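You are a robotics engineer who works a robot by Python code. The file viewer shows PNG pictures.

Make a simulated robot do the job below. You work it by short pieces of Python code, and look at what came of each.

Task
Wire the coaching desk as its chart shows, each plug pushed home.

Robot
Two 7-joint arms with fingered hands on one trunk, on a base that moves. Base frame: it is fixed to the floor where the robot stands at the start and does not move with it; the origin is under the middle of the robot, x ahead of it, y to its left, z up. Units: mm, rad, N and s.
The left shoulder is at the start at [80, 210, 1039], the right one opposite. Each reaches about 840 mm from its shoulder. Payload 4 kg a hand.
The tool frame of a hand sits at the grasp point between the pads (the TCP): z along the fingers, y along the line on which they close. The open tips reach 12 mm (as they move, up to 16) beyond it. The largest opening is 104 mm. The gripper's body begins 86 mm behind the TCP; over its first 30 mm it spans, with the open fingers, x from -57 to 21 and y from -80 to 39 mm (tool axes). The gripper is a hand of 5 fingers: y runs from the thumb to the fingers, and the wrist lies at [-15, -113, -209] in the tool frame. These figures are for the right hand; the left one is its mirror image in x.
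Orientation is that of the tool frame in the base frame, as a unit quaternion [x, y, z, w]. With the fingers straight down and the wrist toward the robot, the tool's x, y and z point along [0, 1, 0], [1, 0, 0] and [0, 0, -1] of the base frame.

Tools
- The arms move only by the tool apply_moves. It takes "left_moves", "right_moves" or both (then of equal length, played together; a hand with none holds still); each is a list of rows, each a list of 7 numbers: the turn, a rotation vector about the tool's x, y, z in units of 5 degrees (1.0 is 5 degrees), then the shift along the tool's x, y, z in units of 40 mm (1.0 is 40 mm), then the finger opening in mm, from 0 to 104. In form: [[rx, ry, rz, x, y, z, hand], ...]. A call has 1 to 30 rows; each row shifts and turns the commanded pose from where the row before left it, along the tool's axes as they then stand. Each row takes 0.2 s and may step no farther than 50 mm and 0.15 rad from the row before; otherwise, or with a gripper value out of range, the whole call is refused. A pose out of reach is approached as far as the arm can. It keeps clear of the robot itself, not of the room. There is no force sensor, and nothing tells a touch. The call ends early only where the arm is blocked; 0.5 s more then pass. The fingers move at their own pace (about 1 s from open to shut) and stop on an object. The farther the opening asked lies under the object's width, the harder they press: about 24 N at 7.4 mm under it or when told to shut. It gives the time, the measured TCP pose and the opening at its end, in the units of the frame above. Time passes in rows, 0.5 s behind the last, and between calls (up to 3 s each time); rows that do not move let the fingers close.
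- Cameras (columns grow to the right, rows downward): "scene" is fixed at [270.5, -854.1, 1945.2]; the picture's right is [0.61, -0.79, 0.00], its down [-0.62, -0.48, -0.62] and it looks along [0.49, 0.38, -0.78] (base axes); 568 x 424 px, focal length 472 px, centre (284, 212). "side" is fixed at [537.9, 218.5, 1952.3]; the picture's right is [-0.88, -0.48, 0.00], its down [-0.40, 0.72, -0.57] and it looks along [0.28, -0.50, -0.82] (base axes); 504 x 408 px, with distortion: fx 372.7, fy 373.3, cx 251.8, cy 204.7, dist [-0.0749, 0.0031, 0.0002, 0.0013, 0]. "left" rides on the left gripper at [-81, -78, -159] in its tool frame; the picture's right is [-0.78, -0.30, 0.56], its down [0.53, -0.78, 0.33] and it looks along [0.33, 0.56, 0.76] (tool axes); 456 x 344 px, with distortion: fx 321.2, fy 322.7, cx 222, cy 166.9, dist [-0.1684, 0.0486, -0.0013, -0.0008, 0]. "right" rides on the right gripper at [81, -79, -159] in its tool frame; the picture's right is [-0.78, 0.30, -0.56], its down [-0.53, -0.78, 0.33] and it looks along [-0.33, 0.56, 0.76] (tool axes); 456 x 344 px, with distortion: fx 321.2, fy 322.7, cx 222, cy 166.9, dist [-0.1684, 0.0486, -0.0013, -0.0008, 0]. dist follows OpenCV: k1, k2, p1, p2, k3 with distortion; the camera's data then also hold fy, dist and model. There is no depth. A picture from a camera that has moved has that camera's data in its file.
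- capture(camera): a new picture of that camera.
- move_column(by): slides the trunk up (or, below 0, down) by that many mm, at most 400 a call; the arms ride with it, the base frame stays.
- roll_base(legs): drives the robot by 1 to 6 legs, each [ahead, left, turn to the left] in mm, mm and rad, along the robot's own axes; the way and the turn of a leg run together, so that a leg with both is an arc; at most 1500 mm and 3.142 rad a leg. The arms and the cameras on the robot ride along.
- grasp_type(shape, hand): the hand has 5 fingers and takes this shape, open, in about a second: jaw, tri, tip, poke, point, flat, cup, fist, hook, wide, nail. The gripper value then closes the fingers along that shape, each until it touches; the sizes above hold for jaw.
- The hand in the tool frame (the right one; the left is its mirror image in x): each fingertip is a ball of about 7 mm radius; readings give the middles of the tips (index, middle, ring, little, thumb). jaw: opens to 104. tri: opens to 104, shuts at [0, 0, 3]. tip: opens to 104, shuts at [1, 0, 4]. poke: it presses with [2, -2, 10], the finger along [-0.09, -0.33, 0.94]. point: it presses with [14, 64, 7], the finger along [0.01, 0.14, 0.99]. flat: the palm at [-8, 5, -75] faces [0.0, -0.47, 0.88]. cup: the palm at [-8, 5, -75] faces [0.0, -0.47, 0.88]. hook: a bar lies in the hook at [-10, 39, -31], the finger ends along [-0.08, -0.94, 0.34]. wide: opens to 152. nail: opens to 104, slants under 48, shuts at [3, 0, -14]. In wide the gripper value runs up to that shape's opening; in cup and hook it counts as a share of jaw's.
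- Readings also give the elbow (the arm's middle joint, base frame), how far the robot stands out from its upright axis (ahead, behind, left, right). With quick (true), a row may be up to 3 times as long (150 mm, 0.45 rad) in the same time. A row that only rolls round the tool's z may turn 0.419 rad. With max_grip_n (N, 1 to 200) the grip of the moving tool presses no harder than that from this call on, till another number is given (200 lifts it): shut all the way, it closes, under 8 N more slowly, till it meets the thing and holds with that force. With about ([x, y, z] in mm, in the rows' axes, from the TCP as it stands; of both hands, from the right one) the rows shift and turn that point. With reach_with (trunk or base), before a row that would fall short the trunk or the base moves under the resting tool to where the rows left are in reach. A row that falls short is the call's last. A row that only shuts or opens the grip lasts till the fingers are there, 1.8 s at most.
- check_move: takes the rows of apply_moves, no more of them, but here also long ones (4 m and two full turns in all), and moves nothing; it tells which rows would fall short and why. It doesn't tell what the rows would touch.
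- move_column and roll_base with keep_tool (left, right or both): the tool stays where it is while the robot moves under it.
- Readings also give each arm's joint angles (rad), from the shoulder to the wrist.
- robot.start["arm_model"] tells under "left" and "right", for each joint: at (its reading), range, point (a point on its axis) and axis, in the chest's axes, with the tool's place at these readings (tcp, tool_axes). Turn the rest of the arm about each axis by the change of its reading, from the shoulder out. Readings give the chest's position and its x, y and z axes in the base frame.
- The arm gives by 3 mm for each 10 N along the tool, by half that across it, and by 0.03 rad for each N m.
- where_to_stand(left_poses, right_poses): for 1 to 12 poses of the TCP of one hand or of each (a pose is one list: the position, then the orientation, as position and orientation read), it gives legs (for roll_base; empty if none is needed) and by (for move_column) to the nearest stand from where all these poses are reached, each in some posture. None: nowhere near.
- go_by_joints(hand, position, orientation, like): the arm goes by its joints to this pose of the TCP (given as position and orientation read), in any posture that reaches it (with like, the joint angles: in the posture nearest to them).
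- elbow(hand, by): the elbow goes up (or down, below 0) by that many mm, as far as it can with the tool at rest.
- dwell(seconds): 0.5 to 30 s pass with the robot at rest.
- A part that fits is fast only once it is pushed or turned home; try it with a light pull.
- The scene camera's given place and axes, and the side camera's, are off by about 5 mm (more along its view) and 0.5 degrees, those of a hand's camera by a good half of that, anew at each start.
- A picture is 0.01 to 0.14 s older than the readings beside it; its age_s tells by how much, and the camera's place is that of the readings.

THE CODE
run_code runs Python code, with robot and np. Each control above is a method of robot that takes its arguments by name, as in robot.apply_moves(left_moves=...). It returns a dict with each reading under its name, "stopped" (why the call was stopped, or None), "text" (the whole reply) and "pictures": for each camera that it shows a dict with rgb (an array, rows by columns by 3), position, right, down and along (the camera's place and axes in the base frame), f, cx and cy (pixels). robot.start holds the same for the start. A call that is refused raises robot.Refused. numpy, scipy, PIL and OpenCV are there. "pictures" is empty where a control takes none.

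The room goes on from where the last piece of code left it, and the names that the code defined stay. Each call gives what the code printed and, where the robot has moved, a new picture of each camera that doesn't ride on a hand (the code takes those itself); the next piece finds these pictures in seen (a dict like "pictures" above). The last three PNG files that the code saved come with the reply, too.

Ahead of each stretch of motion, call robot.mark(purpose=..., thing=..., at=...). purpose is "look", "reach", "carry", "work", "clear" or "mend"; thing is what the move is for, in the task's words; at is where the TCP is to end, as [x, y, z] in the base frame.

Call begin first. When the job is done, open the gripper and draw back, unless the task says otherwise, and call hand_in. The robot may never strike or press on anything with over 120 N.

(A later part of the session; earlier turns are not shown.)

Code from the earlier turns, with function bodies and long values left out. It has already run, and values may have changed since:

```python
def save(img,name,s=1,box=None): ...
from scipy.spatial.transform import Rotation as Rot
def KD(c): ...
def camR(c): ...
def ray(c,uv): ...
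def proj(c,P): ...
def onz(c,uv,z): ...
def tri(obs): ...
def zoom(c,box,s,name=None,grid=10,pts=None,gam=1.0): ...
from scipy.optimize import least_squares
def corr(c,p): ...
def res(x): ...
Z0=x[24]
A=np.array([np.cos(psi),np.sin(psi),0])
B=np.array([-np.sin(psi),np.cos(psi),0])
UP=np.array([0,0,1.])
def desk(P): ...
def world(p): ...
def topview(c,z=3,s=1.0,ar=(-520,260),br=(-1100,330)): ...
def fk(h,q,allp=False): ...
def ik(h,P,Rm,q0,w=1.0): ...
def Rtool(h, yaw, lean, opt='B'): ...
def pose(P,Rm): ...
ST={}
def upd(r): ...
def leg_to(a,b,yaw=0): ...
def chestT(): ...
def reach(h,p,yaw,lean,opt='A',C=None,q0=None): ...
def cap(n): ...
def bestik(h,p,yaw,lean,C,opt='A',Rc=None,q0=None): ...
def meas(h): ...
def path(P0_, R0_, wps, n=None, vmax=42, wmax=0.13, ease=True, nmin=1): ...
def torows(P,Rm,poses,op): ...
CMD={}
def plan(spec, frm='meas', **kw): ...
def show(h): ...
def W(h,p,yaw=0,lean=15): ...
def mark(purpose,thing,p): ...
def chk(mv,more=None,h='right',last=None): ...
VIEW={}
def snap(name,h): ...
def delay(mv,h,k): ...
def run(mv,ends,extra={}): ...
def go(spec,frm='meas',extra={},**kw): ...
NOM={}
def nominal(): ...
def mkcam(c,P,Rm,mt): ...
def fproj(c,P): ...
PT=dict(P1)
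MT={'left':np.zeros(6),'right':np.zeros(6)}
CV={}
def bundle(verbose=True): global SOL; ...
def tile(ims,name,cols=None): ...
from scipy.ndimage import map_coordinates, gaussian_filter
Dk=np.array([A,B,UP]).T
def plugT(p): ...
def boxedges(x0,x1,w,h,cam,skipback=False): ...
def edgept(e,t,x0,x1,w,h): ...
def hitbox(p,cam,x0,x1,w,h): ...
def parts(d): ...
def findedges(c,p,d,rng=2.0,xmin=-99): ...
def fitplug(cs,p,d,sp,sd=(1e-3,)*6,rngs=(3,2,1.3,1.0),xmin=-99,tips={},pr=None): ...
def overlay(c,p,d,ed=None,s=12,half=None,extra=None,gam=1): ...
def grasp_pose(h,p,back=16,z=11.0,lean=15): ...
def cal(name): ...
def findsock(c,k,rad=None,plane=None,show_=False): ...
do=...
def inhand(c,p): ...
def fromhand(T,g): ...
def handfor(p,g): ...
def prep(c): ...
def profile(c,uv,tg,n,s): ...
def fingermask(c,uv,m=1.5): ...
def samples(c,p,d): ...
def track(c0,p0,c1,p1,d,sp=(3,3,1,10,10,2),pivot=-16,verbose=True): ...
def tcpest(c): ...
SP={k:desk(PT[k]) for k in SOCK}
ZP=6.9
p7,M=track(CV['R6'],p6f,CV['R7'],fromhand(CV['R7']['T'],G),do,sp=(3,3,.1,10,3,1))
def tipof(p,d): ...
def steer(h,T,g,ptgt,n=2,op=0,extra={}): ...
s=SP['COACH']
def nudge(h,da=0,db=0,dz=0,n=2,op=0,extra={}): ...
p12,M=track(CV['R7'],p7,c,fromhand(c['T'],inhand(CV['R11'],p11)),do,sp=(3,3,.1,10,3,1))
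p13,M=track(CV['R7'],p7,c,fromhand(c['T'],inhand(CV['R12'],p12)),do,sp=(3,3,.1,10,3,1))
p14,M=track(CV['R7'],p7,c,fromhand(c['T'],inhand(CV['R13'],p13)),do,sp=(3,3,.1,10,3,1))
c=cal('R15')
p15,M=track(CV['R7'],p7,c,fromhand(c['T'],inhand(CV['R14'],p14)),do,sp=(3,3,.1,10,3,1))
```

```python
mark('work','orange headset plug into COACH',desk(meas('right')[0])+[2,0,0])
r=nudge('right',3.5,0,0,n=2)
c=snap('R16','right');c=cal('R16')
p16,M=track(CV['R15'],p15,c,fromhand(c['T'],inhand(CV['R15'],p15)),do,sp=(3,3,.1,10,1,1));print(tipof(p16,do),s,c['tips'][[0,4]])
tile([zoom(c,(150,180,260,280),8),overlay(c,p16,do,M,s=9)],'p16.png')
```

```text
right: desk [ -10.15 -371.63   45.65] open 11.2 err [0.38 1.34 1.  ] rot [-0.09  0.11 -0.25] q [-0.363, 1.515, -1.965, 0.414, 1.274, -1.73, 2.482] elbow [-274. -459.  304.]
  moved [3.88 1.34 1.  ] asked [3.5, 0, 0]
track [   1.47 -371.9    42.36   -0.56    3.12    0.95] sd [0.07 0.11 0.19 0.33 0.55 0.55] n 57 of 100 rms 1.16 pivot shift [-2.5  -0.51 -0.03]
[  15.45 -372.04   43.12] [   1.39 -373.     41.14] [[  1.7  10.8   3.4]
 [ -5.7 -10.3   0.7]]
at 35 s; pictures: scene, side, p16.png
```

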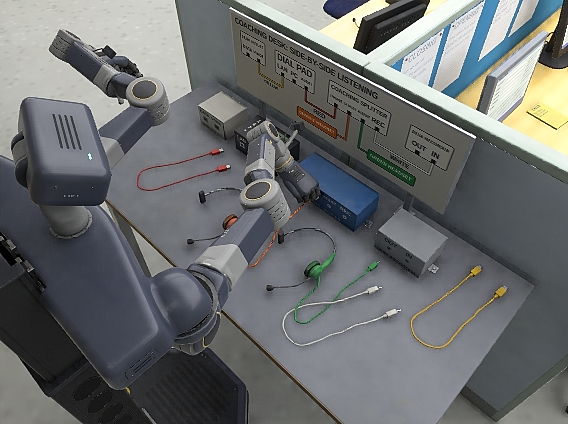

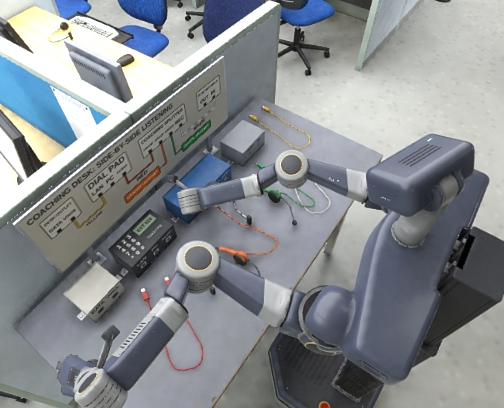

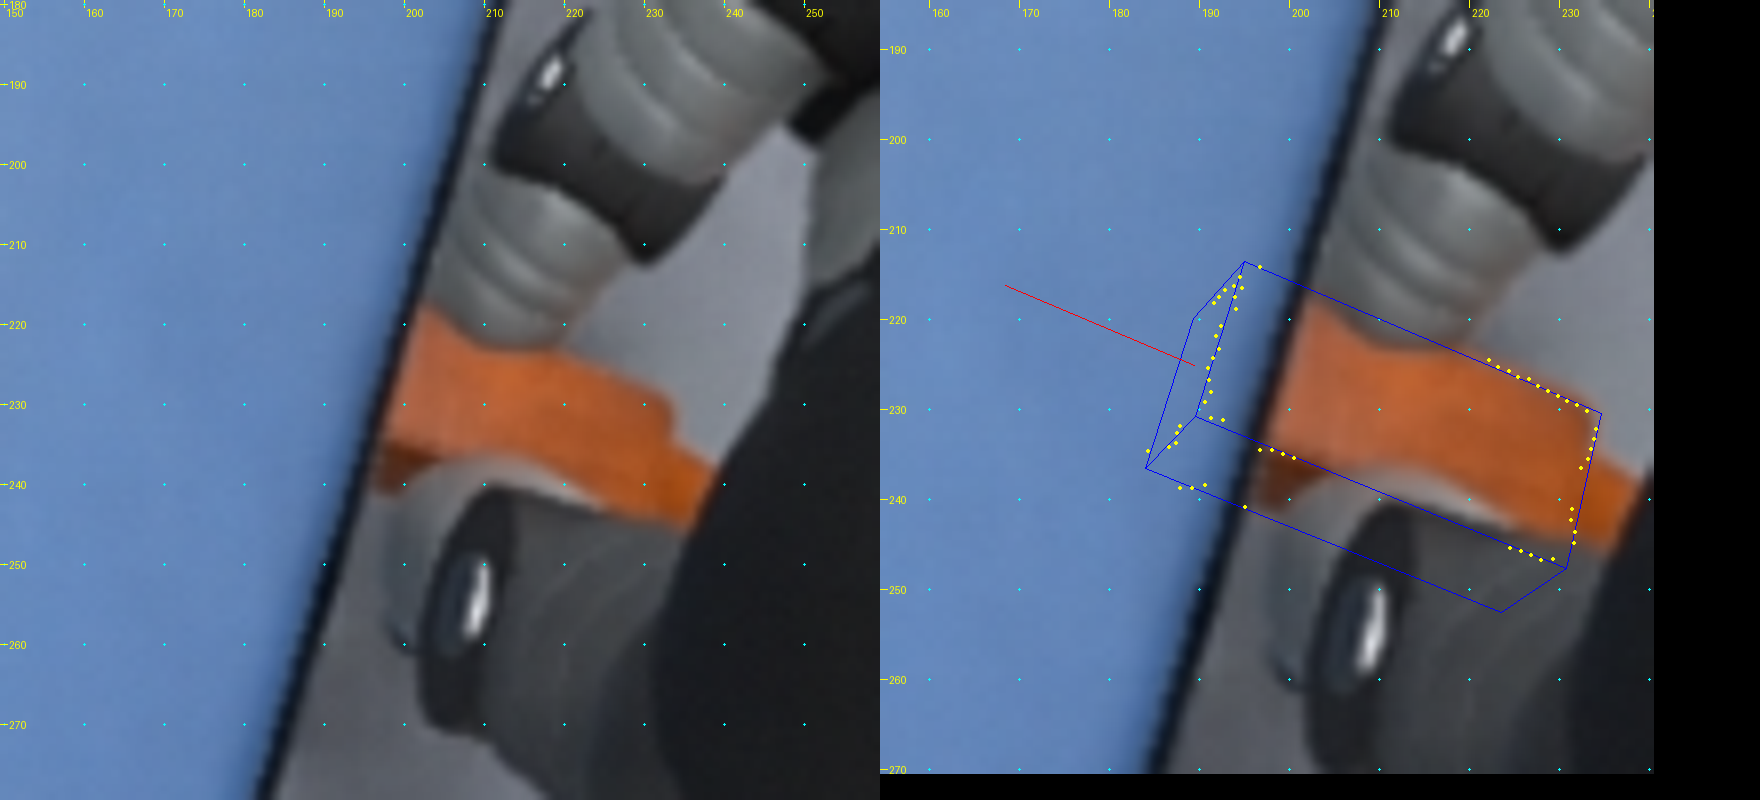

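```python
def edge_pts(c,P0_,P1_,n=25,rng=6,chan=lambda im:im[...,2],sign=None):
    g=gaussian_filter(chan(c['rgb'].astype(float)),.5);out=[]
    for t in np.linspace(0,1,n):
        Q=P0_+t*(P1_-P0_);u=fproj(c,np.array([Q,Q+(P1_-P0_)*1e-3]))
        if not(8<u[0,0]<448 and 8<u[0,1]<336): continue
        tg=u[1]-u[0];tg/=np.linalg.norm(tg);nn=np.array([-tg[1],tg[0]]);s_=np.arange(-rng,rng+.01,.1)
        xy=u[0]+s_[:,None,None]*nn+np.arange(-2,3)[None,:,None]*tg
        pr=map_coordinates(g,[xy[...,1],xy[...,0]],order=1).mean(1);d=pr[10:]-pr[:-10]
        d=np.abs(d) if sign is None else d*sign;j=np.argmax(d);out.append((Q,u[0]+s_[j+5]*nn,nn,d[j]))
    return out
rows_=[]
for v in ['R%d'%i for i in range(7,17)]:
    c=CV[v];E=edge_pts(c,world((3,-335,81)),world((3,-515,81)),rng=8,chan=lambda im:im[...,2]-.5*im[...,0])
    aa=np.array([desk(onz(c,e[1],Z0+81))[:2] for e in E]);m=np.polyfit(aa[:,1]+373,aa[:,0],1)
    t,r_=NOM['right'];cc=VIEW[v]
    print(v,'edge a',round(m[1],2),'slope',round(m[0]*57.3,2),'tcp read',desk(cc['tcp'][0]),'by cam',desk(cc['position']-cc['tcp'][1]@t),'used',desk(c['T'][0]),'a corrected',round(desk(c['T'][0])[0]-(m[1]-3),2))
```

```text
R7 edge a 3.07 slope -0.04 tcp read [ -59.77 -376.88   41.95] by cam [ -59.94 -374.73   42.69] used [ -59.66 -377.2    42.49] a corrected -59.73
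R8 edge a 2.29 slope -0.17 tcp read [ -43.31 -372.93   46.25] by cam [ -43.89 -372.52   46.02] used [ -43.36 -372.9    46.24] a corrected -42.66
R9 edge a 3.46 slope -0.09 tcp read [ -30.64 -375.54   45.25] by cam [ -32.67 -375.24   45.68] used [ -30.81 -375.51   45.29] a corrected -31.27
R10 edge a 3.47 slope -0.14 tcp read [ -30.63 -375.63   45.25] by cam [ -30.78 -375.22   44.98] used [ -30.65 -375.61   45.24] a corrected -31.12
R11 edge a 3.54 slope -0.16 tcp read [ -32.74 -373.86   46.05] by cam [ -32.11 -372.41   45.26] used [ -32.69 -373.74   45.99] a corrected -33.23
R12 edge a 2.12 slope -0.17 tcp read [ -29.51 -372.19   45.15] by cam [ -30.18 -371.63   44.58] used [ -29.57 -372.15   45.11] a corrected -28.69
R13 edge a 0.76 slope -0.23 tcp read [ -26.13 -374.53   44.15] by cam [ -23.99 -372.48   44.44] used [ -25.96 -374.36   44.18] a corrected -23.71
R14 edge a 2.89 slope -0.23 tcp read [ -17.47 -373.66   46.35] by cam [ -17.57 -372.33   46.14] used [ -17.48 -373.55   46.34] a corrected -17.37
R15 edge a 2.47 slope -0.16 tcp read [ -14.02 -372.97   44.65] by cam [ -14.34 -371.02   45.62] used [ -14.05 -372.82   44.73] a corrected -13.52
R16 edge a 3.69 slope -0.11 tcp read [ -10.15 -371.63   45.65] by cam [ -11.75 -372.45   45.52] used [ -10.28 -371.69   45.64] a corrected -10.97
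at 35 s; pictures: none, as the robot has not moved
```

```python
def fixa(name,b0,b1,chan=lambda im:im[...,2]-.5*im[...,0],ref=3.0,bc=None):
    c=CV[name];E=edge_pts(c,world((3,b0,81)),world((3,b1,81)),rng=8,chan=chan)
    aa=np.array([desk(onz(c,e[1],Z0+81))[:2] for e in E]);bc=desk(c['T'][0])[1]
    m=np.polyfit(aa[:,1]-bc,aa[:,0],1);P,Rm=c['T'];CV[name]=mkcam(VIEW[name],P-(m[1]-ref)*A,Rm,MT[c['hand']]);print('fix a',round(ref-m[1],2),desk(CV[name]['T'][0]));return CV[name]
mark('work','orange headset plug, light pull',desk(meas('right')[0])+[-3,0,0])
r=nudge('right',-8.5,0,0,n=3)
c=snap('R17','right');cal('R17');c=fixa('R17',-335,-515)
p17,M=track(CV['R15'],p15,c,[0.7,-373,41.1,-1.3,1.7,1.6],do,sp=(3,3,.1,10,.1,1));print(c['tips'][[0,4]])
tile([zoom(c,(150,180,260,280),8),overlay(c,p17,do,M,s=9)],'p17.png')
```

```text
right: desk [ -13.72 -373.04   45.35] open 11.2 err [ 4.93 -1.41 -0.3 ] rot [ 0.09 -0.46  0.25] q [-0.333, 1.527, -1.96, 0.485, 1.269, -1.737, 2.525] elbow [-270. -471.  312.]
  moved [-3.57 -1.41 -0.3 ] asked [-8.5, 0, 0]
fix a 0.61 [ -13.04 -372.98   45.3 ]
track [   0.41 -372.14   41.1     1.53    1.72    2.18] sd [0.05 0.1  0.1  0.26 0.1  0.58] n 49 of 100 rms 1.12 pivot shift [-0.29  0.07 -0.01]
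[[ 2.7  9.7  3.2]
 [-2.5 -9.6  0.9]]
at 36 s; pictures: scene, side, p17.png
```

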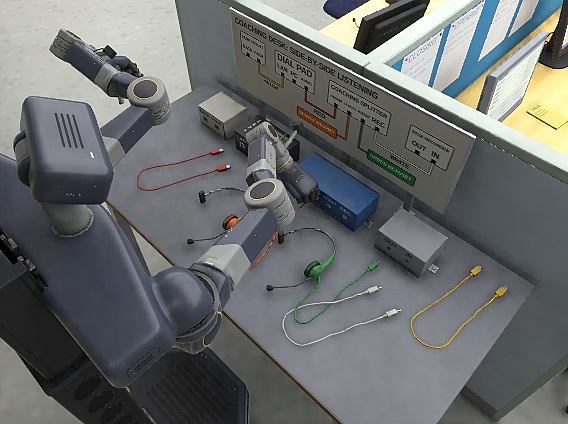

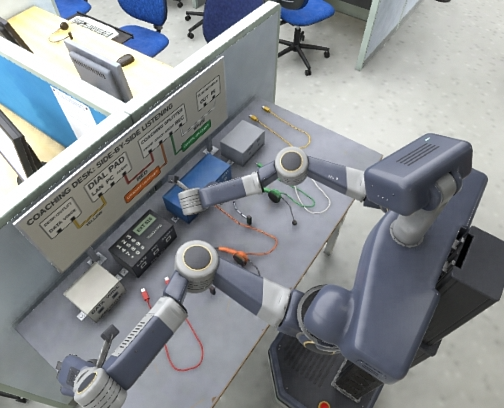

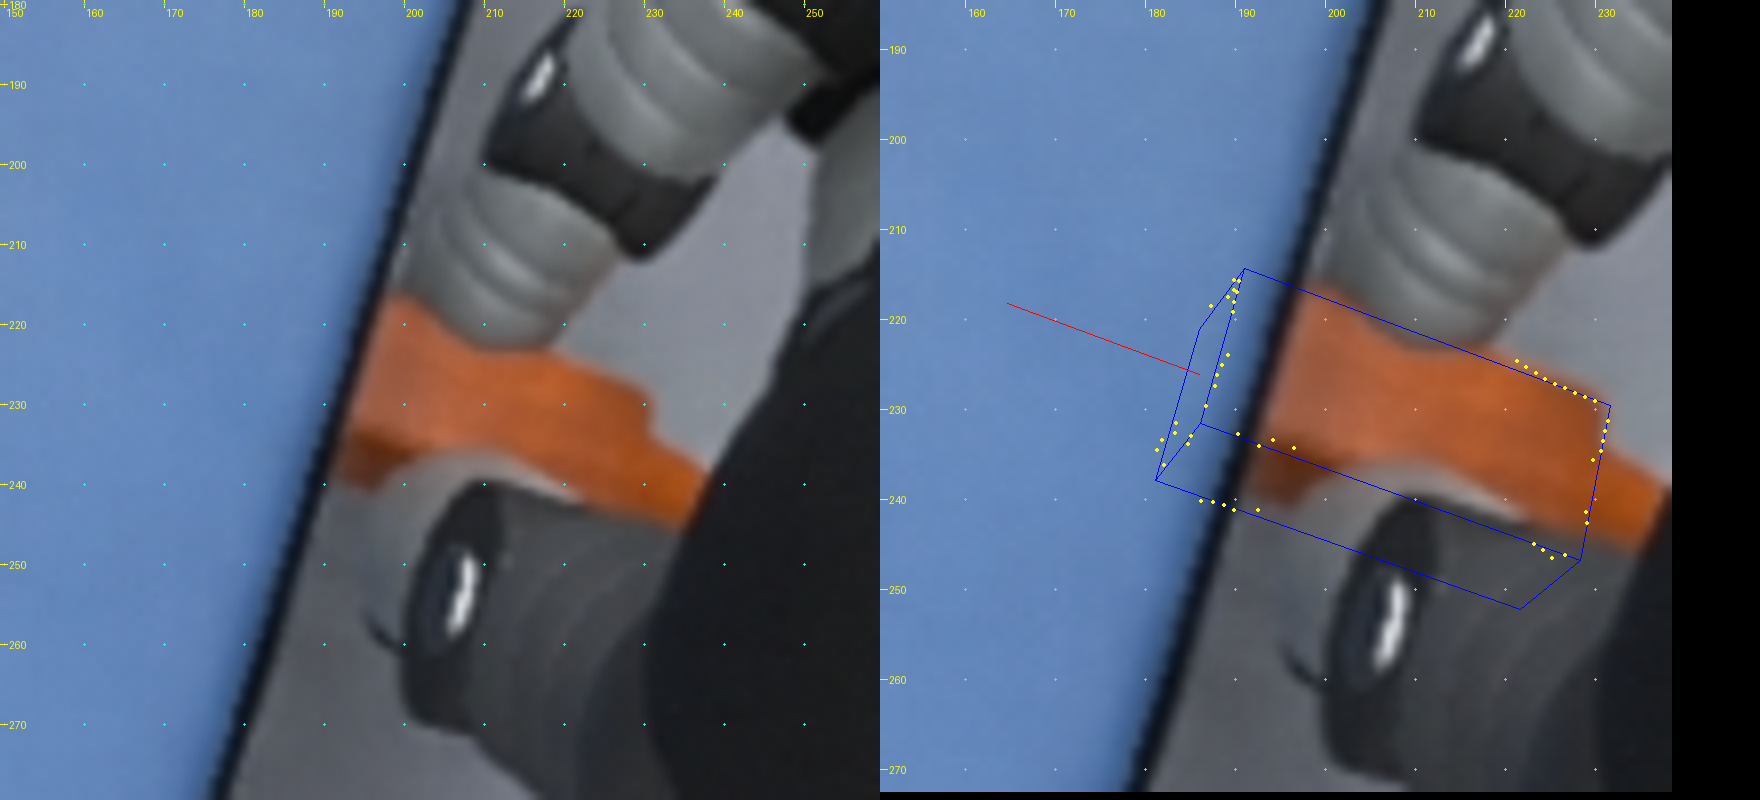

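```python
r=nudge('right',-3,0,0,n=1)
c=snap('R18','right');cal('R18');c=fixa('R18',-335,-515)
p18,M=track(CV['R17'],p17,c,p17,do,sp=(3,3,.1,10,.1,1));print(c['tips'][[0,4]])
tile([zoom(c,(150,180,260,280),8),overlay(c,p18,do,M,s=9)],'p18.png')
```

```text
right: desk [ -14.44 -372.82   45.05] open 11.3 err [ 2.27  0.22 -0.3 ] rot [ 0.12 -0.11  0.02] q [-0.323, 1.531, -1.958, 0.517, 1.264, -1.738, 2.543] elbow [-270. -472.  314.]
  moved [-0.73  0.22 -0.3 ] asked [-3, 0, 0]
fix a 0.22 [ -14.28 -372.67   45.1 ]
track [   0.54 -371.13   41.09    2.57    1.68    2.4 ] sd [0.04 0.08 0.1  0.22 0.1  0.51] n 60 of 95 rms 1.05 pivot shift [0.14 0.72 0.01]
[[  2.7   9.7   3.2]
 [ -2.7 -11.    2. ]]
at 36 s; pictures: scene, side, p18.png
```

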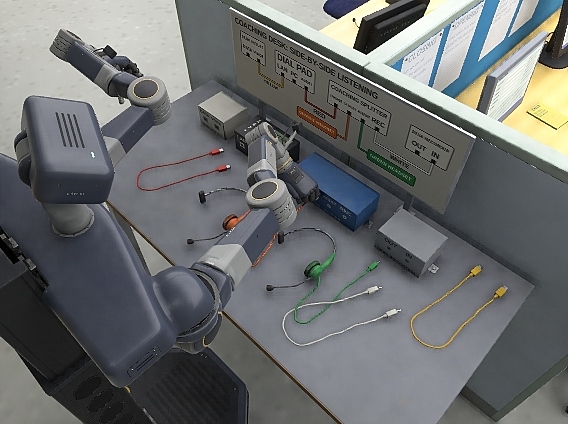

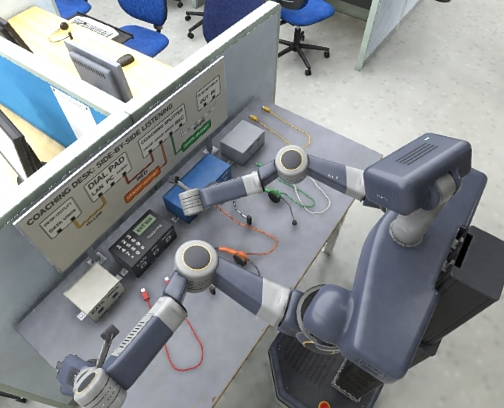

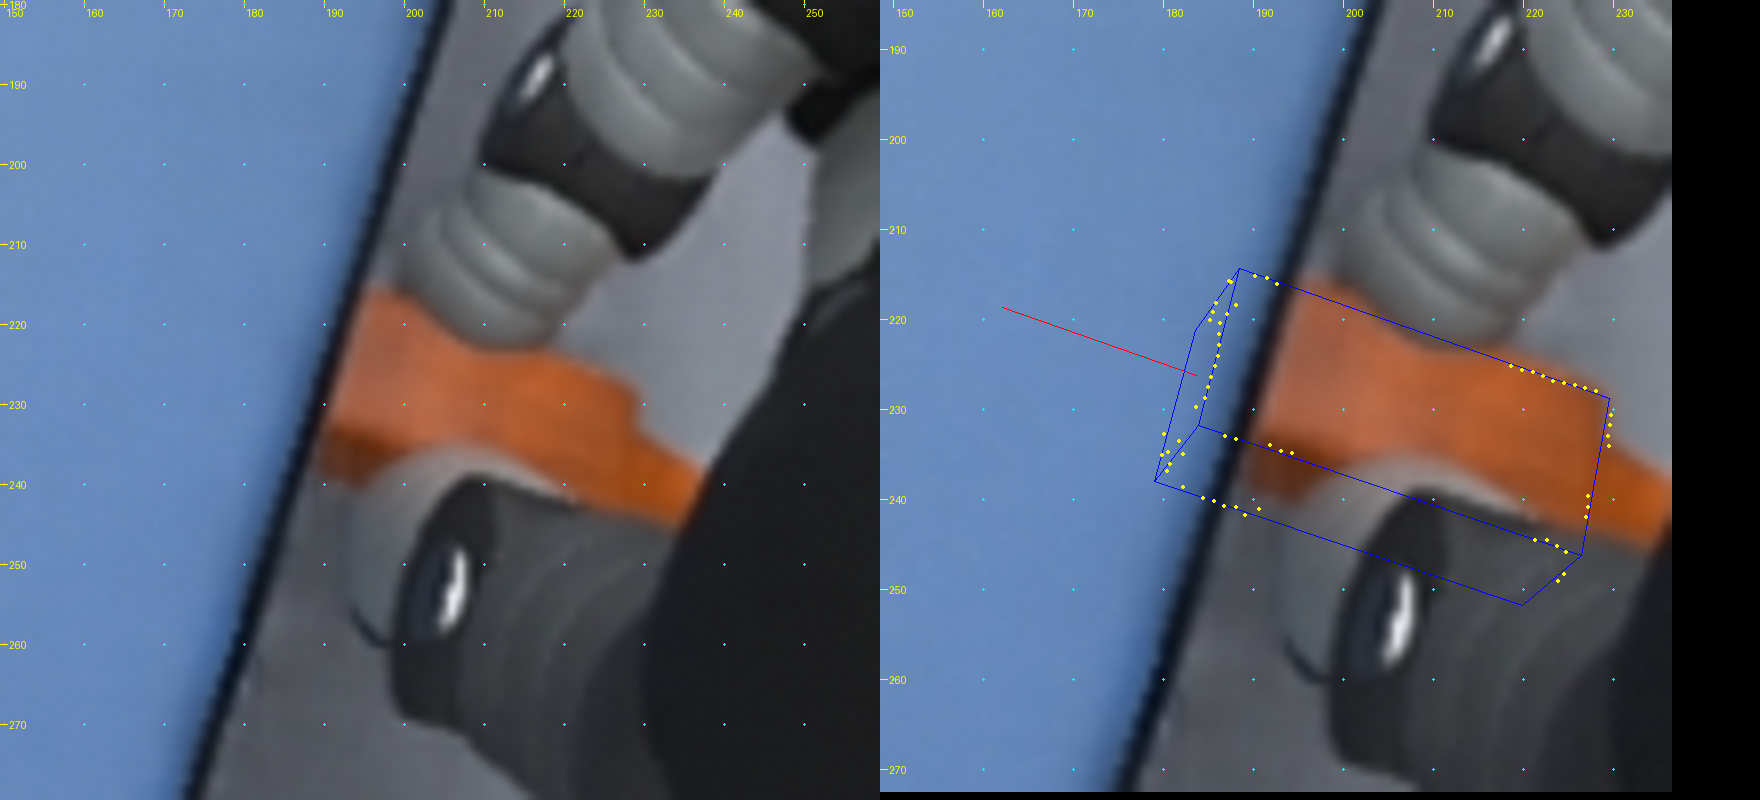

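```python
pg,dg,sdv,ed=fitplug([CV[v] for v in('R2','R3','R4','R7')],[-41,-639.7,ZP,-7,0,0],do,[3,3,.1,5,.05,.05]);print(pg)
gp,gy=grasp_pose('right',pg,back=19,z=11.3)
P,Rm=tcpest(VIEW['R18']);P=P-2*A
w1=[(P+UP*22-A*6,Rm),W('right',(-65,-400,95),-1)]
rows=[[0]*6+[26]]+torows(P,Rm,path(P,Rm,w1,vmax=30),26)
chk({'right_moves':rows},[W('right',(-80,-550,95),gy),W('right',(gp[0]-15,gp[1]+2,50),gy),W('right',gp,gy),W('right',(-80,-550,100),0),W('right',(-10,-431,45),0)],'right',w1[-1])
mark('clear','orange headset plug',(-65,-400,95))
r=run({'right_moves':rows},{'right':w1[-1]})
c=snap('R19','right');c=cal('R19')
zoom(c,(0,0,330,344),3,'p19.png',grid=20,pts=fproj(c,np.array([PT[k] for k in('COACH','AGENT','REC','grntip')])))
overlay(c,[0.9,-373,41.14,0,0,0],do).save('p19b.png')
```

```text
[ -40.61 -639.72    6.69   -6.74    0.01   -0.  ]
every row is in reach
right: desk [ -64.58 -401.37   94.95] open 25.0 err [ 0.42 -1.37 -0.05] rot [-0.22 -0.1   0.3 ] q [-0.061, 1.707, -1.899, 1.044, 1.344, -1.833, 2.71] elbow [-263. -552.  361.]
at 39 s; pictures: scene, side, p19.png, p19b.png
```

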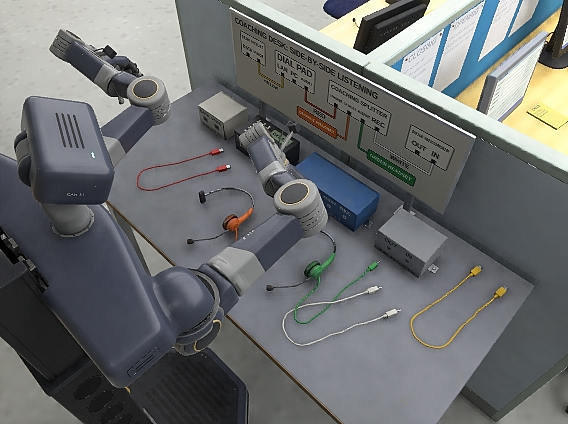

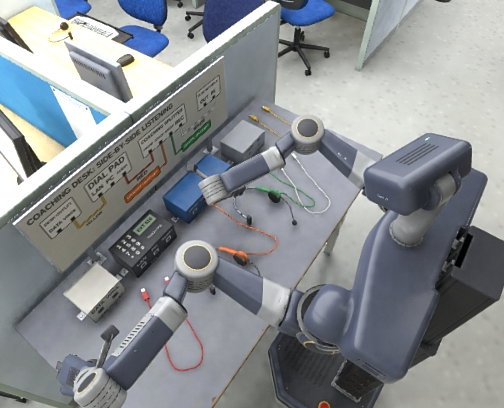

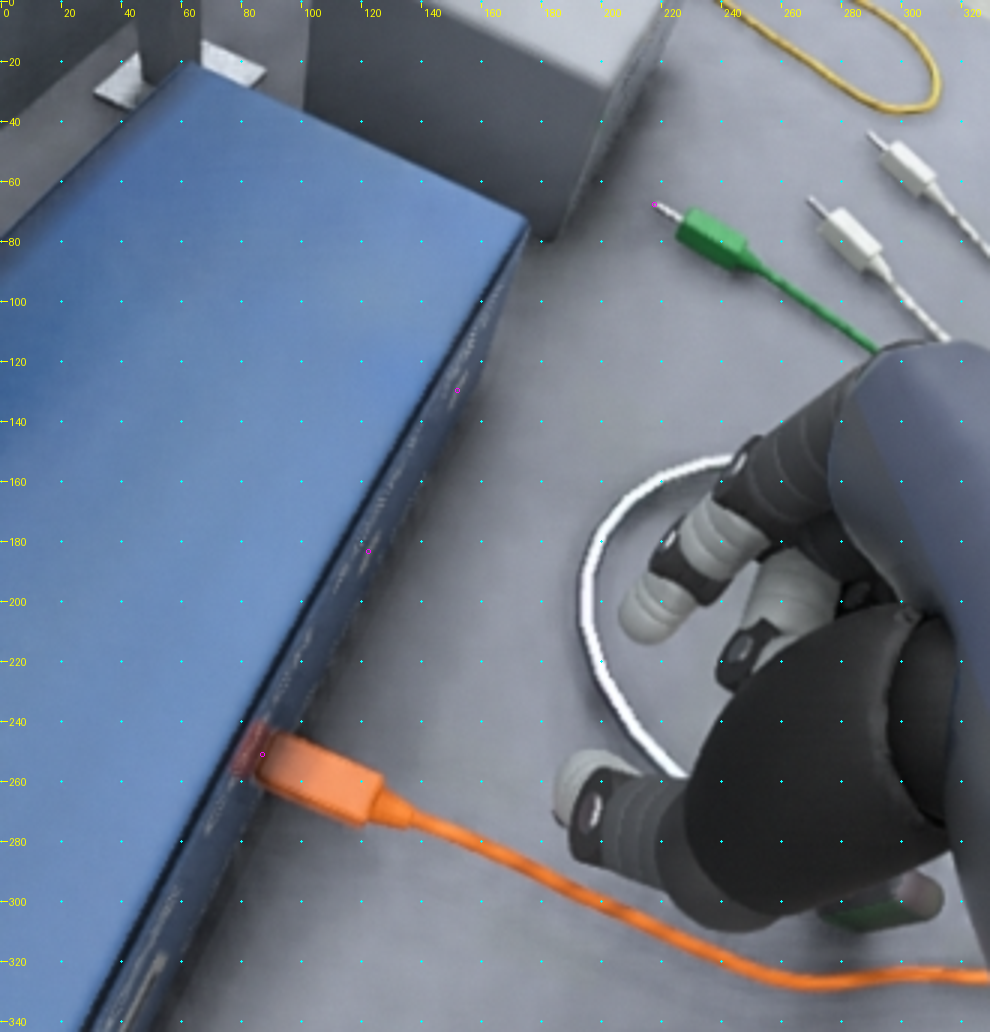

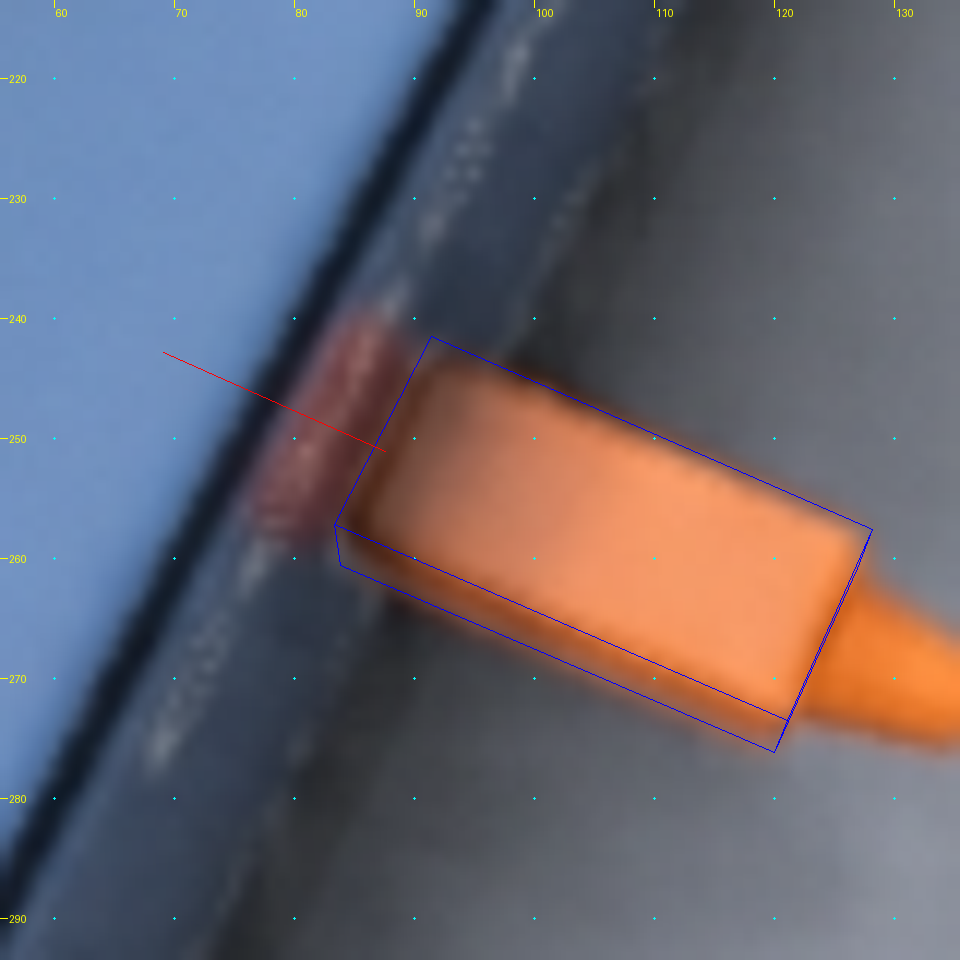

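```python
def tcpest(c):
    t,r=NOM[c['hand']];P,Rm=c['tcp'];R2_=camR(c)@r.T
    Ra=Rot.from_matrix([Rm,R2_]).mean(weights=[.6,.4]).as_matrix()
    return .5*P+.5*(c['position']-Ra@t),Ra
def blend(T0,T1,g,gr=None):
    gr=g if gr is None else gr
    return T0[0]+g*(T1[0]-T0[0]),Rot.from_rotvec(gr*Rot.from_matrix(T1[1]@T0[1].T).as_rotvec()).as_matrix()@T0[1]
NV={'right':20,'left':20}
def look(h,free=True,g=.6):
    # picture + pose estimate; in free air the aim is blended with the readings
    nm=h[0].upper()+str(NV[h]);NV[h]+=1;c=snap(nm,h);T=tcpest(c)
    print(nm,'read',desk(T[0]),'minus aim',(T[0]-CMD[h][0])@Dk,np.degrees(Rot.from_matrix(T[1]@CMD[h][1].T).as_rotvec()@Dk),'open',ST[h+'_opening'])
    if free: T=blend(CMD[h],T,g,.5);CMD[h]=T
    CV[nm]=mkcam(c,*T,MT[h]);CV[nm]['name']=nm;return CV[nm]
def show(h): pass
def move(h,wps,op,pre=[],post=[],extra={},**kw):
    ps=path(*CMD[h],wps,**kw);rows=pre+torows(*CMD[h],ps,op)+post
    return run({h+'_moves':rows},{h:(np.array(wps[-1][0]),np.array(wps[-1][1]))},extra)
LEAN=20
CMD['right']=blend(CMD['right'],tcpest(VIEW['R19']),.8,.6)
gp,gy=grasp_pose('right',pg,back=19,z=10.5,lean=LEAN);print(gp,gy)
mark('reach','green headset plug',gp)
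w=[W('right',(-75,-530,100),-4,18),W('right',(gp[0]-8,gp[1]+3,45),gy,LEAN)]
ps=path(*CMD['right'],w,ease=False,vmax=38);ps+=[W('right',(gp[0]-2,gp[1],25),gy,LEAN),W('right',(gp[0],gp[1],14.5),gy,LEAN),W('right',gp,gy,LEAN)]
r=run({'right_moves':torows(*CMD['right'],ps,26)},{'right':ps[-1]})
c=look('right',free=False)
p,_,sdv,ed=fitplug([c],pg,do,[3,3,.05,5,.05,.05]);print(p,inhand(c,p)[0],c['tips'][[0,4]]);cg0,pg0=c,p
tile([overlay(c,p,do,ed[0],s=9),zoom(c,(0,0,330,300),3,grid=20)],'g0.png')
```

```text
(np.float64(-60.66798617100596), np.float64(-637.3491765261964), 10.5) -6.738217938449314
R20 read [ -61.05 -635.81   12.33] minus aim [-0.38  1.54  1.83] [ 0.13 -0.18  0.12] open 25.3
[ -40.94 -638.84    6.68   -6.38    0.01    0.  ] [17.13  0.7  12.31] [[ -0.6  20.2   4.4]
 [  0.4 -21.    2.9]]
at 41 s; pictures: scene, side, g0.png
```

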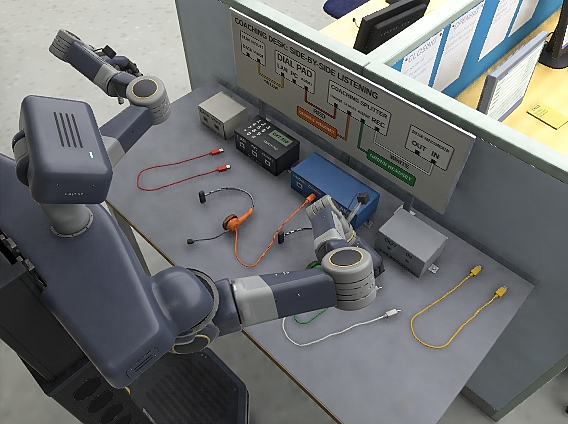

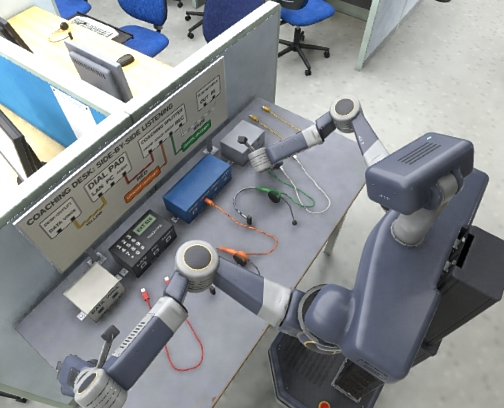

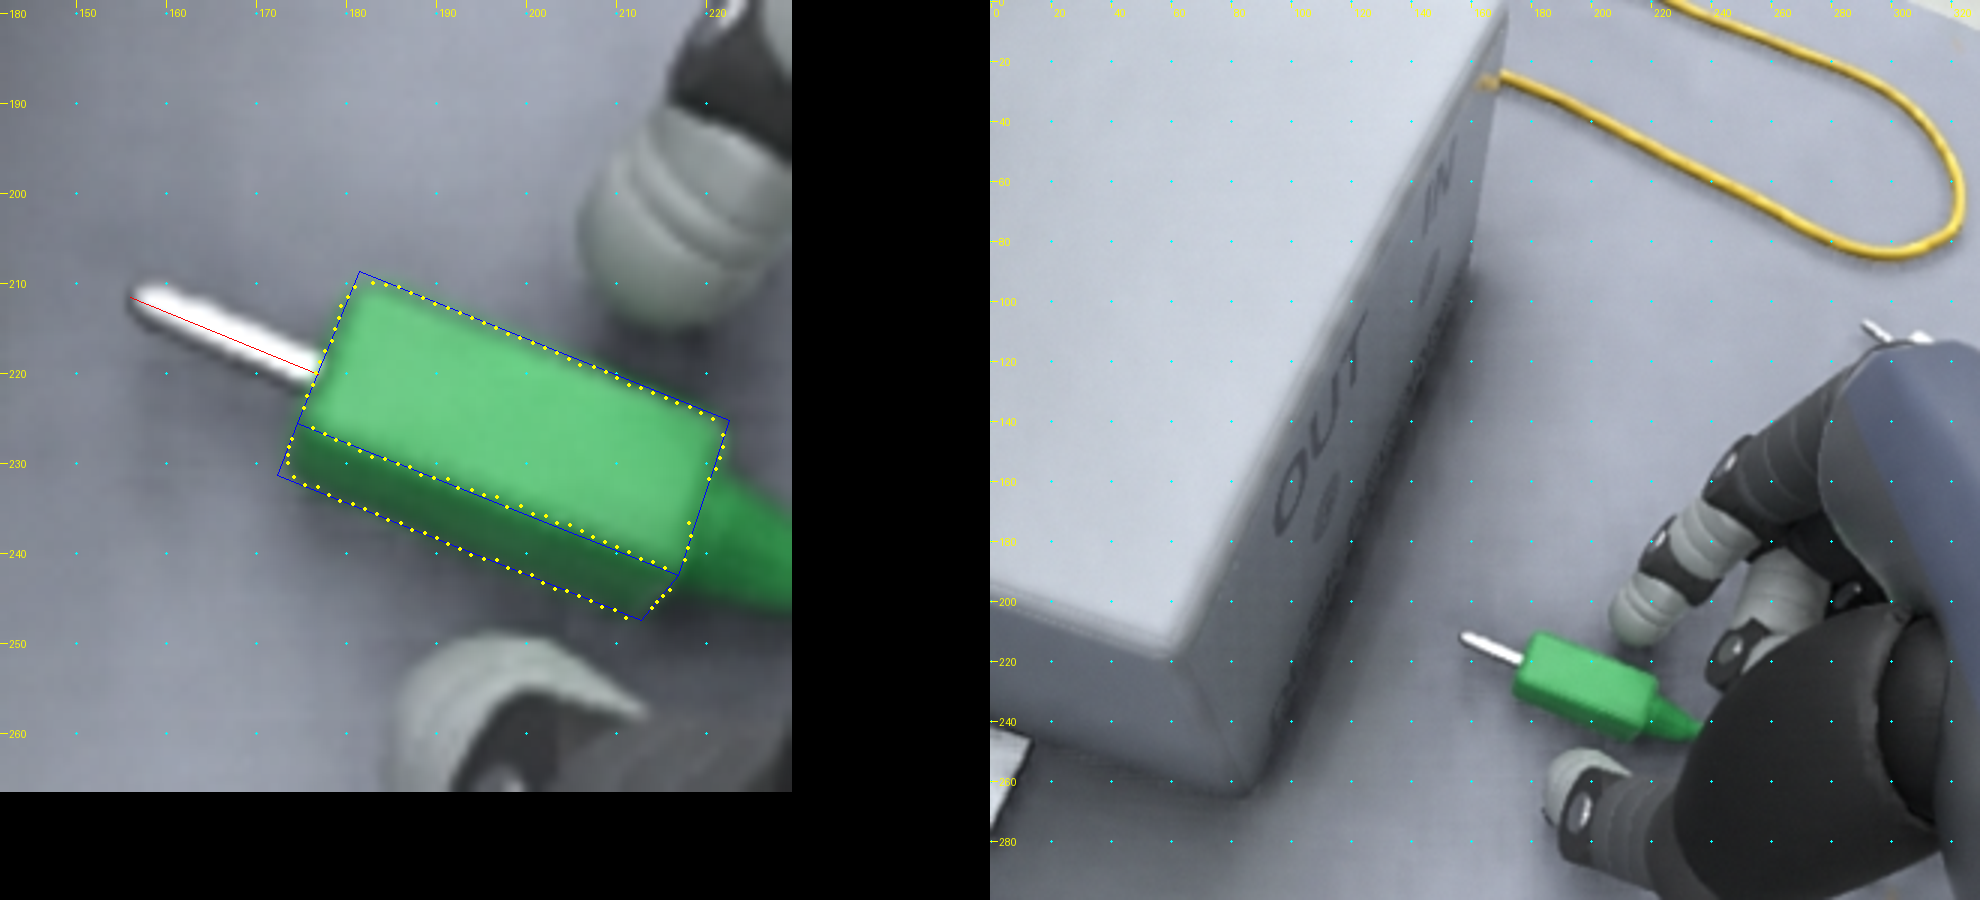

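```python
def shut(h,extra={}): return run({h+'_moves':[[0]*6+[0]]},{h:CMD[h]},extra)
r=shut('right')
c=look('right',free=False)
pq,_,sdv,ed=fitplug([c],[*pg0[:2],ZP,pg0[3],0,0],do,[3,3,.05,5,.05,.05]);G=inhand(c,pq);print(pq,G[0],c['tips'][[0,4]]);cg1,pg1=c,pq
im0=overlay(c,pq,do,ed[0],s=9)
s=SP['AGENT'];tgt=handfor([s[0]-36,s[1],s[2],0,0,0],G);tp=desk(tgt[0])
ok=10<ST['right_opening']<19
if ok:
    mark('carry','green headset plug',tp)
    P,Rm=CMD['right'];ps=[(P+UP*8,Rm),(P+UP*18,Rm)]
    ps+=path(*ps[-1],[W('right',(-62,-610,75),-5,LEAN),W('right',(-62,-520,100),-2,LEAN),(tgt[0]+UP*22-B*12-A*4,tgt[1]),tgt],vmax=30)
    r=run({'right_moves':torows(P,Rm,ps,0)},{'right':tgt})
    c=look('right');p,M=track(cg1,pg1,c,fromhand(c['T'],G),do,sp=(3,3,.1,10,3,1));print(tipof(p,do),s)
    print([findsock(c,k) for k in('AGENT','REC')])
    tile([im0,overlay(c,p,do,M,s=9)],'g1.png');zoom(c,(0,0,330,344),3,'g2.png',grid=20,pts=fproj(c,np.array([PT[k] for k in('COACH','AGENT','REC')])))
```

```text
R21 read [ -60.6  -636.22   11.52] minus aim [0.07 1.13 1.02] [ 0.08 -0.17  0.1 ] open 12.8
[ -40.59 -637.92    6.89   -7.51   -0.     -0.01] [17.25 -0.62 11.26] [[  1.3  11.9   4.2]
 [ -0.3 -13.9   2.7]]
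R22 read [ -54.07 -431.58   44.6 ] minus aim [ 0.58  0.37 -1.19] [ 0.21 -0.1  -0.19] open 11.2
track [ -34.4  -429.33   40.9     4.53    1.66    1.37] sd [0.07 0.12 0.3  0.48 1.   0.35] n 80 of 105 rms 0.99 pivot shift [-0.1   0.2  -0.01]
[ -20.45 -428.23   41.31] [   1.41 -431.02   41.16]
[(array([124.58, 197.22]), array([-0.93, -0.9 ]), np.float64(0.3000619405797521)), (array([162.26, 129.8 ]), array([-0.98, -0.44]), np.float64(0.17259565347862915))]
at 46 s; pictures: scene, side, g1.png, g2.png
```

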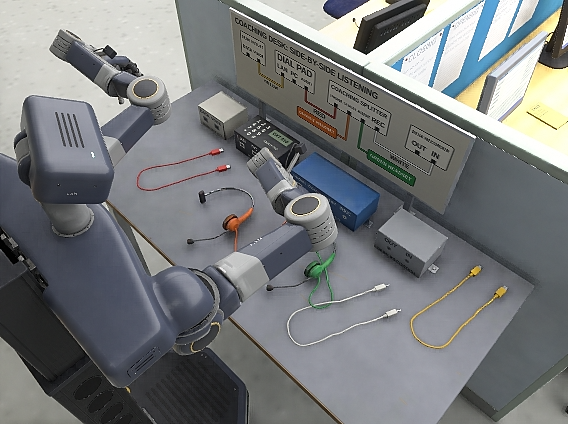

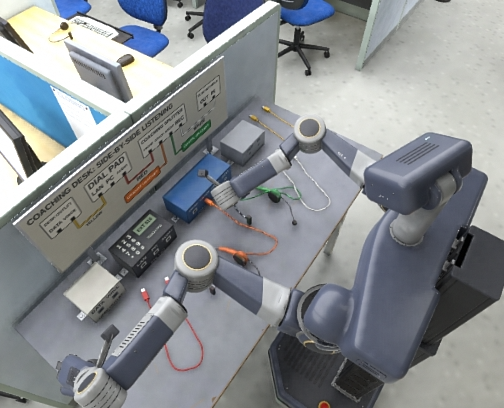

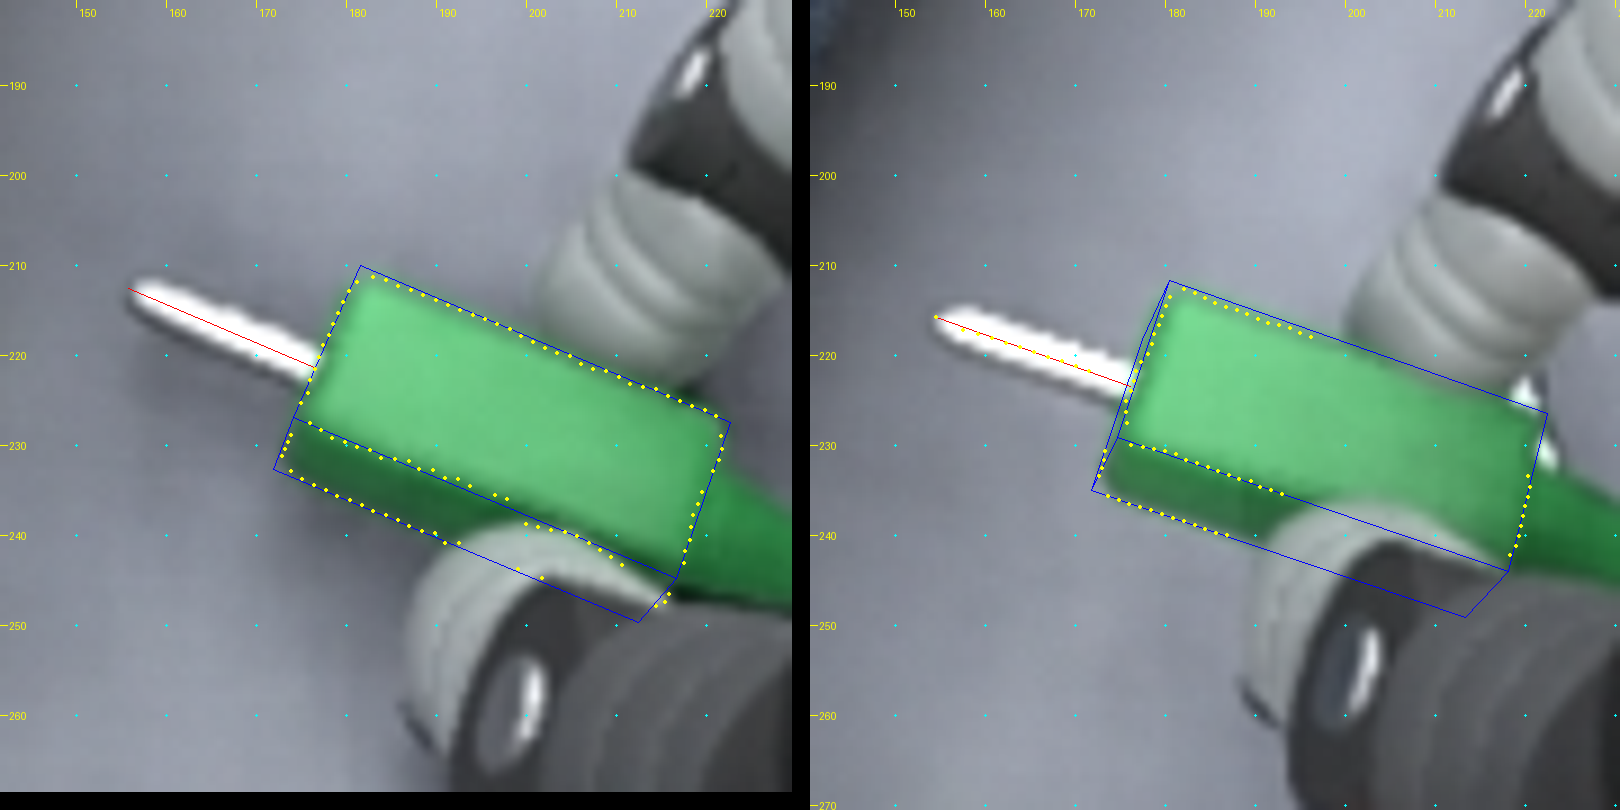

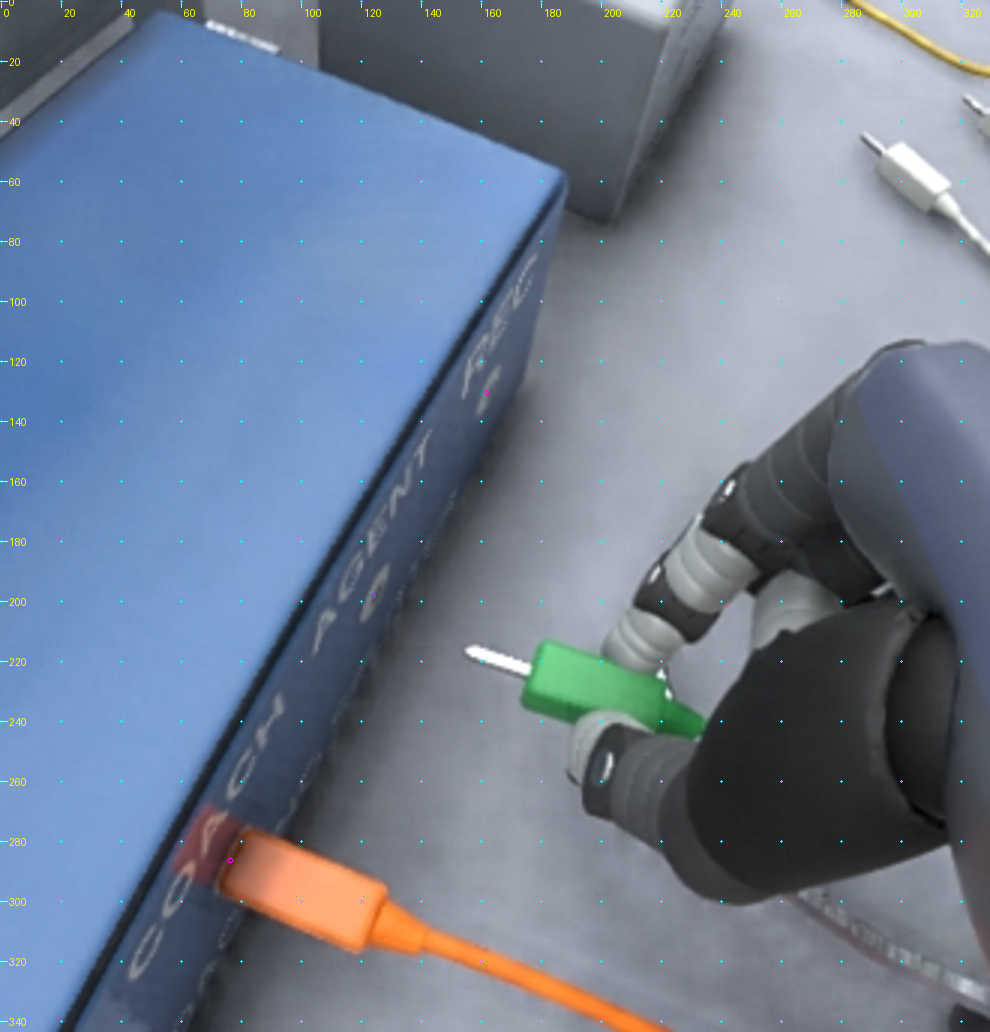

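```python
def locate(c,socks,edge=None,sp=.6,upd_=True,extra=[]):
    obs=list(extra)
    for k in socks:
        f=findsock(c,k)
        if f is not None and f[2]<.45: obs.append((PT[k],f[0]))
    E=edge_pts(c,world((3,edge[0],81)),world((3,edge[1],81)),n=12,rng=6,chan=lambda im:im[...,2]-.5*im[...,0]) if edge else []
    P,Rm=c['T'];h=c['hand']
    mk=lambda x:mkcam(c,P+x[:3],Rot.from_rotvec(x[3:]).as_matrix()@Rm,MT[h])
    def f(x):
        cc=mk(x);r=[x[:3]/sp,x[3:]/.0013]
        for Q,uv in obs: r.append((fproj(cc,Q)[0]-uv)/.3)
        for Q,uv,nn,_ in E: r.append([(fproj(cc,Q)[0]-uv)@nn/1.0])
        return np.concatenate(r)
    s_=least_squares(f,np.zeros(6),x_scale=[1,1,1,.002,.002,.002]);c2=mk(s_.x)
    print('  locate',s_.x[:3]@Dk,np.degrees(s_.x[3:]@Dk),'n',len(obs),len(E),'res',s_.fun[6:6+2*len(obs)]*.3,'->',desk(c2['T'][0]))
    CV[c['name']]=c2
    if upd_: CMD[h]=c2['T']
    return c2
c=locate(c,['AGENT','REC'],(-400,-515))
p,M=track(cg1,pg1,c,fromhand(c['T'],G),do,sp=(3,3,.1,10,1.5,1));G=inhand(c,p);cg2,pg2=c,p;print(tipof(p,do),s)
tgt=handfor([s[0]-17.5,s[1],s[2],0,0,0],G);mark('carry','green headset plug',desk(tgt[0]))
P,Rm=CMD['right'];ps=[(tgt[0]-A*9,tgt[1]),(tgt[0]-A*3,tgt[1]),tgt]
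r=run({'right_moves':torows(P,Rm,ps,0)},{'right':tgt})
c=look('right');c=locate(c,['AGENT','REC'],(-400,-515))
p,M=track(cg2,pg2,c,fromhand(c['T'],G),do,sp=(3,3,.1,10,1.5,1));print(tipof(p,do),s)
tile([zoom(c,(120,170,240,270),8,pts=fproj(c,np.array([PT['AGENT']]))),overlay(c,p,do,M,s=9)],'g3.png')
```

```text
locate [ 0.09  0.43 -0.33] [ 0.01 -0.02 -0.01] n 2 12 res [-0.24 -0.07 -0.1  -0.03] -> [ -54.21 -431.31   44.74]
track [ -34.35 -428.98   40.4     4.24    1.05    1.41] sd [0.07 0.11 0.27 0.44 0.89 0.35] n 80 of 105 rms 0.99 pivot shift [-0.16  0.21 -0.01]
[ -20.39 -427.94   40.65] [   1.41 -431.02   41.16]
R23 read [ -35.66 -432.12   45.55] minus aim [ 0.33 -0.37 -0.33] [0.01 0.04 0.1 ] open 11.3
  locate [ 0.86 -0.18  0.13] [-0.  0.  0.] n 1 12 res [-0.06 -0.06] -> [ -34.93 -432.15   45.81]
track [ -15.   -431.04   41.14    0.85   -0.07    0.16] sd [0.04 0.07 0.16 0.28 0.46 0.33] n 84 of 104 rms 0.85 pivot shift [0.03 0.14 0.07]
[  -1.   -430.83   41.12] [   1.41 -431.02   41.16]
at 47 s; pictures: scene, side, g3.png
```

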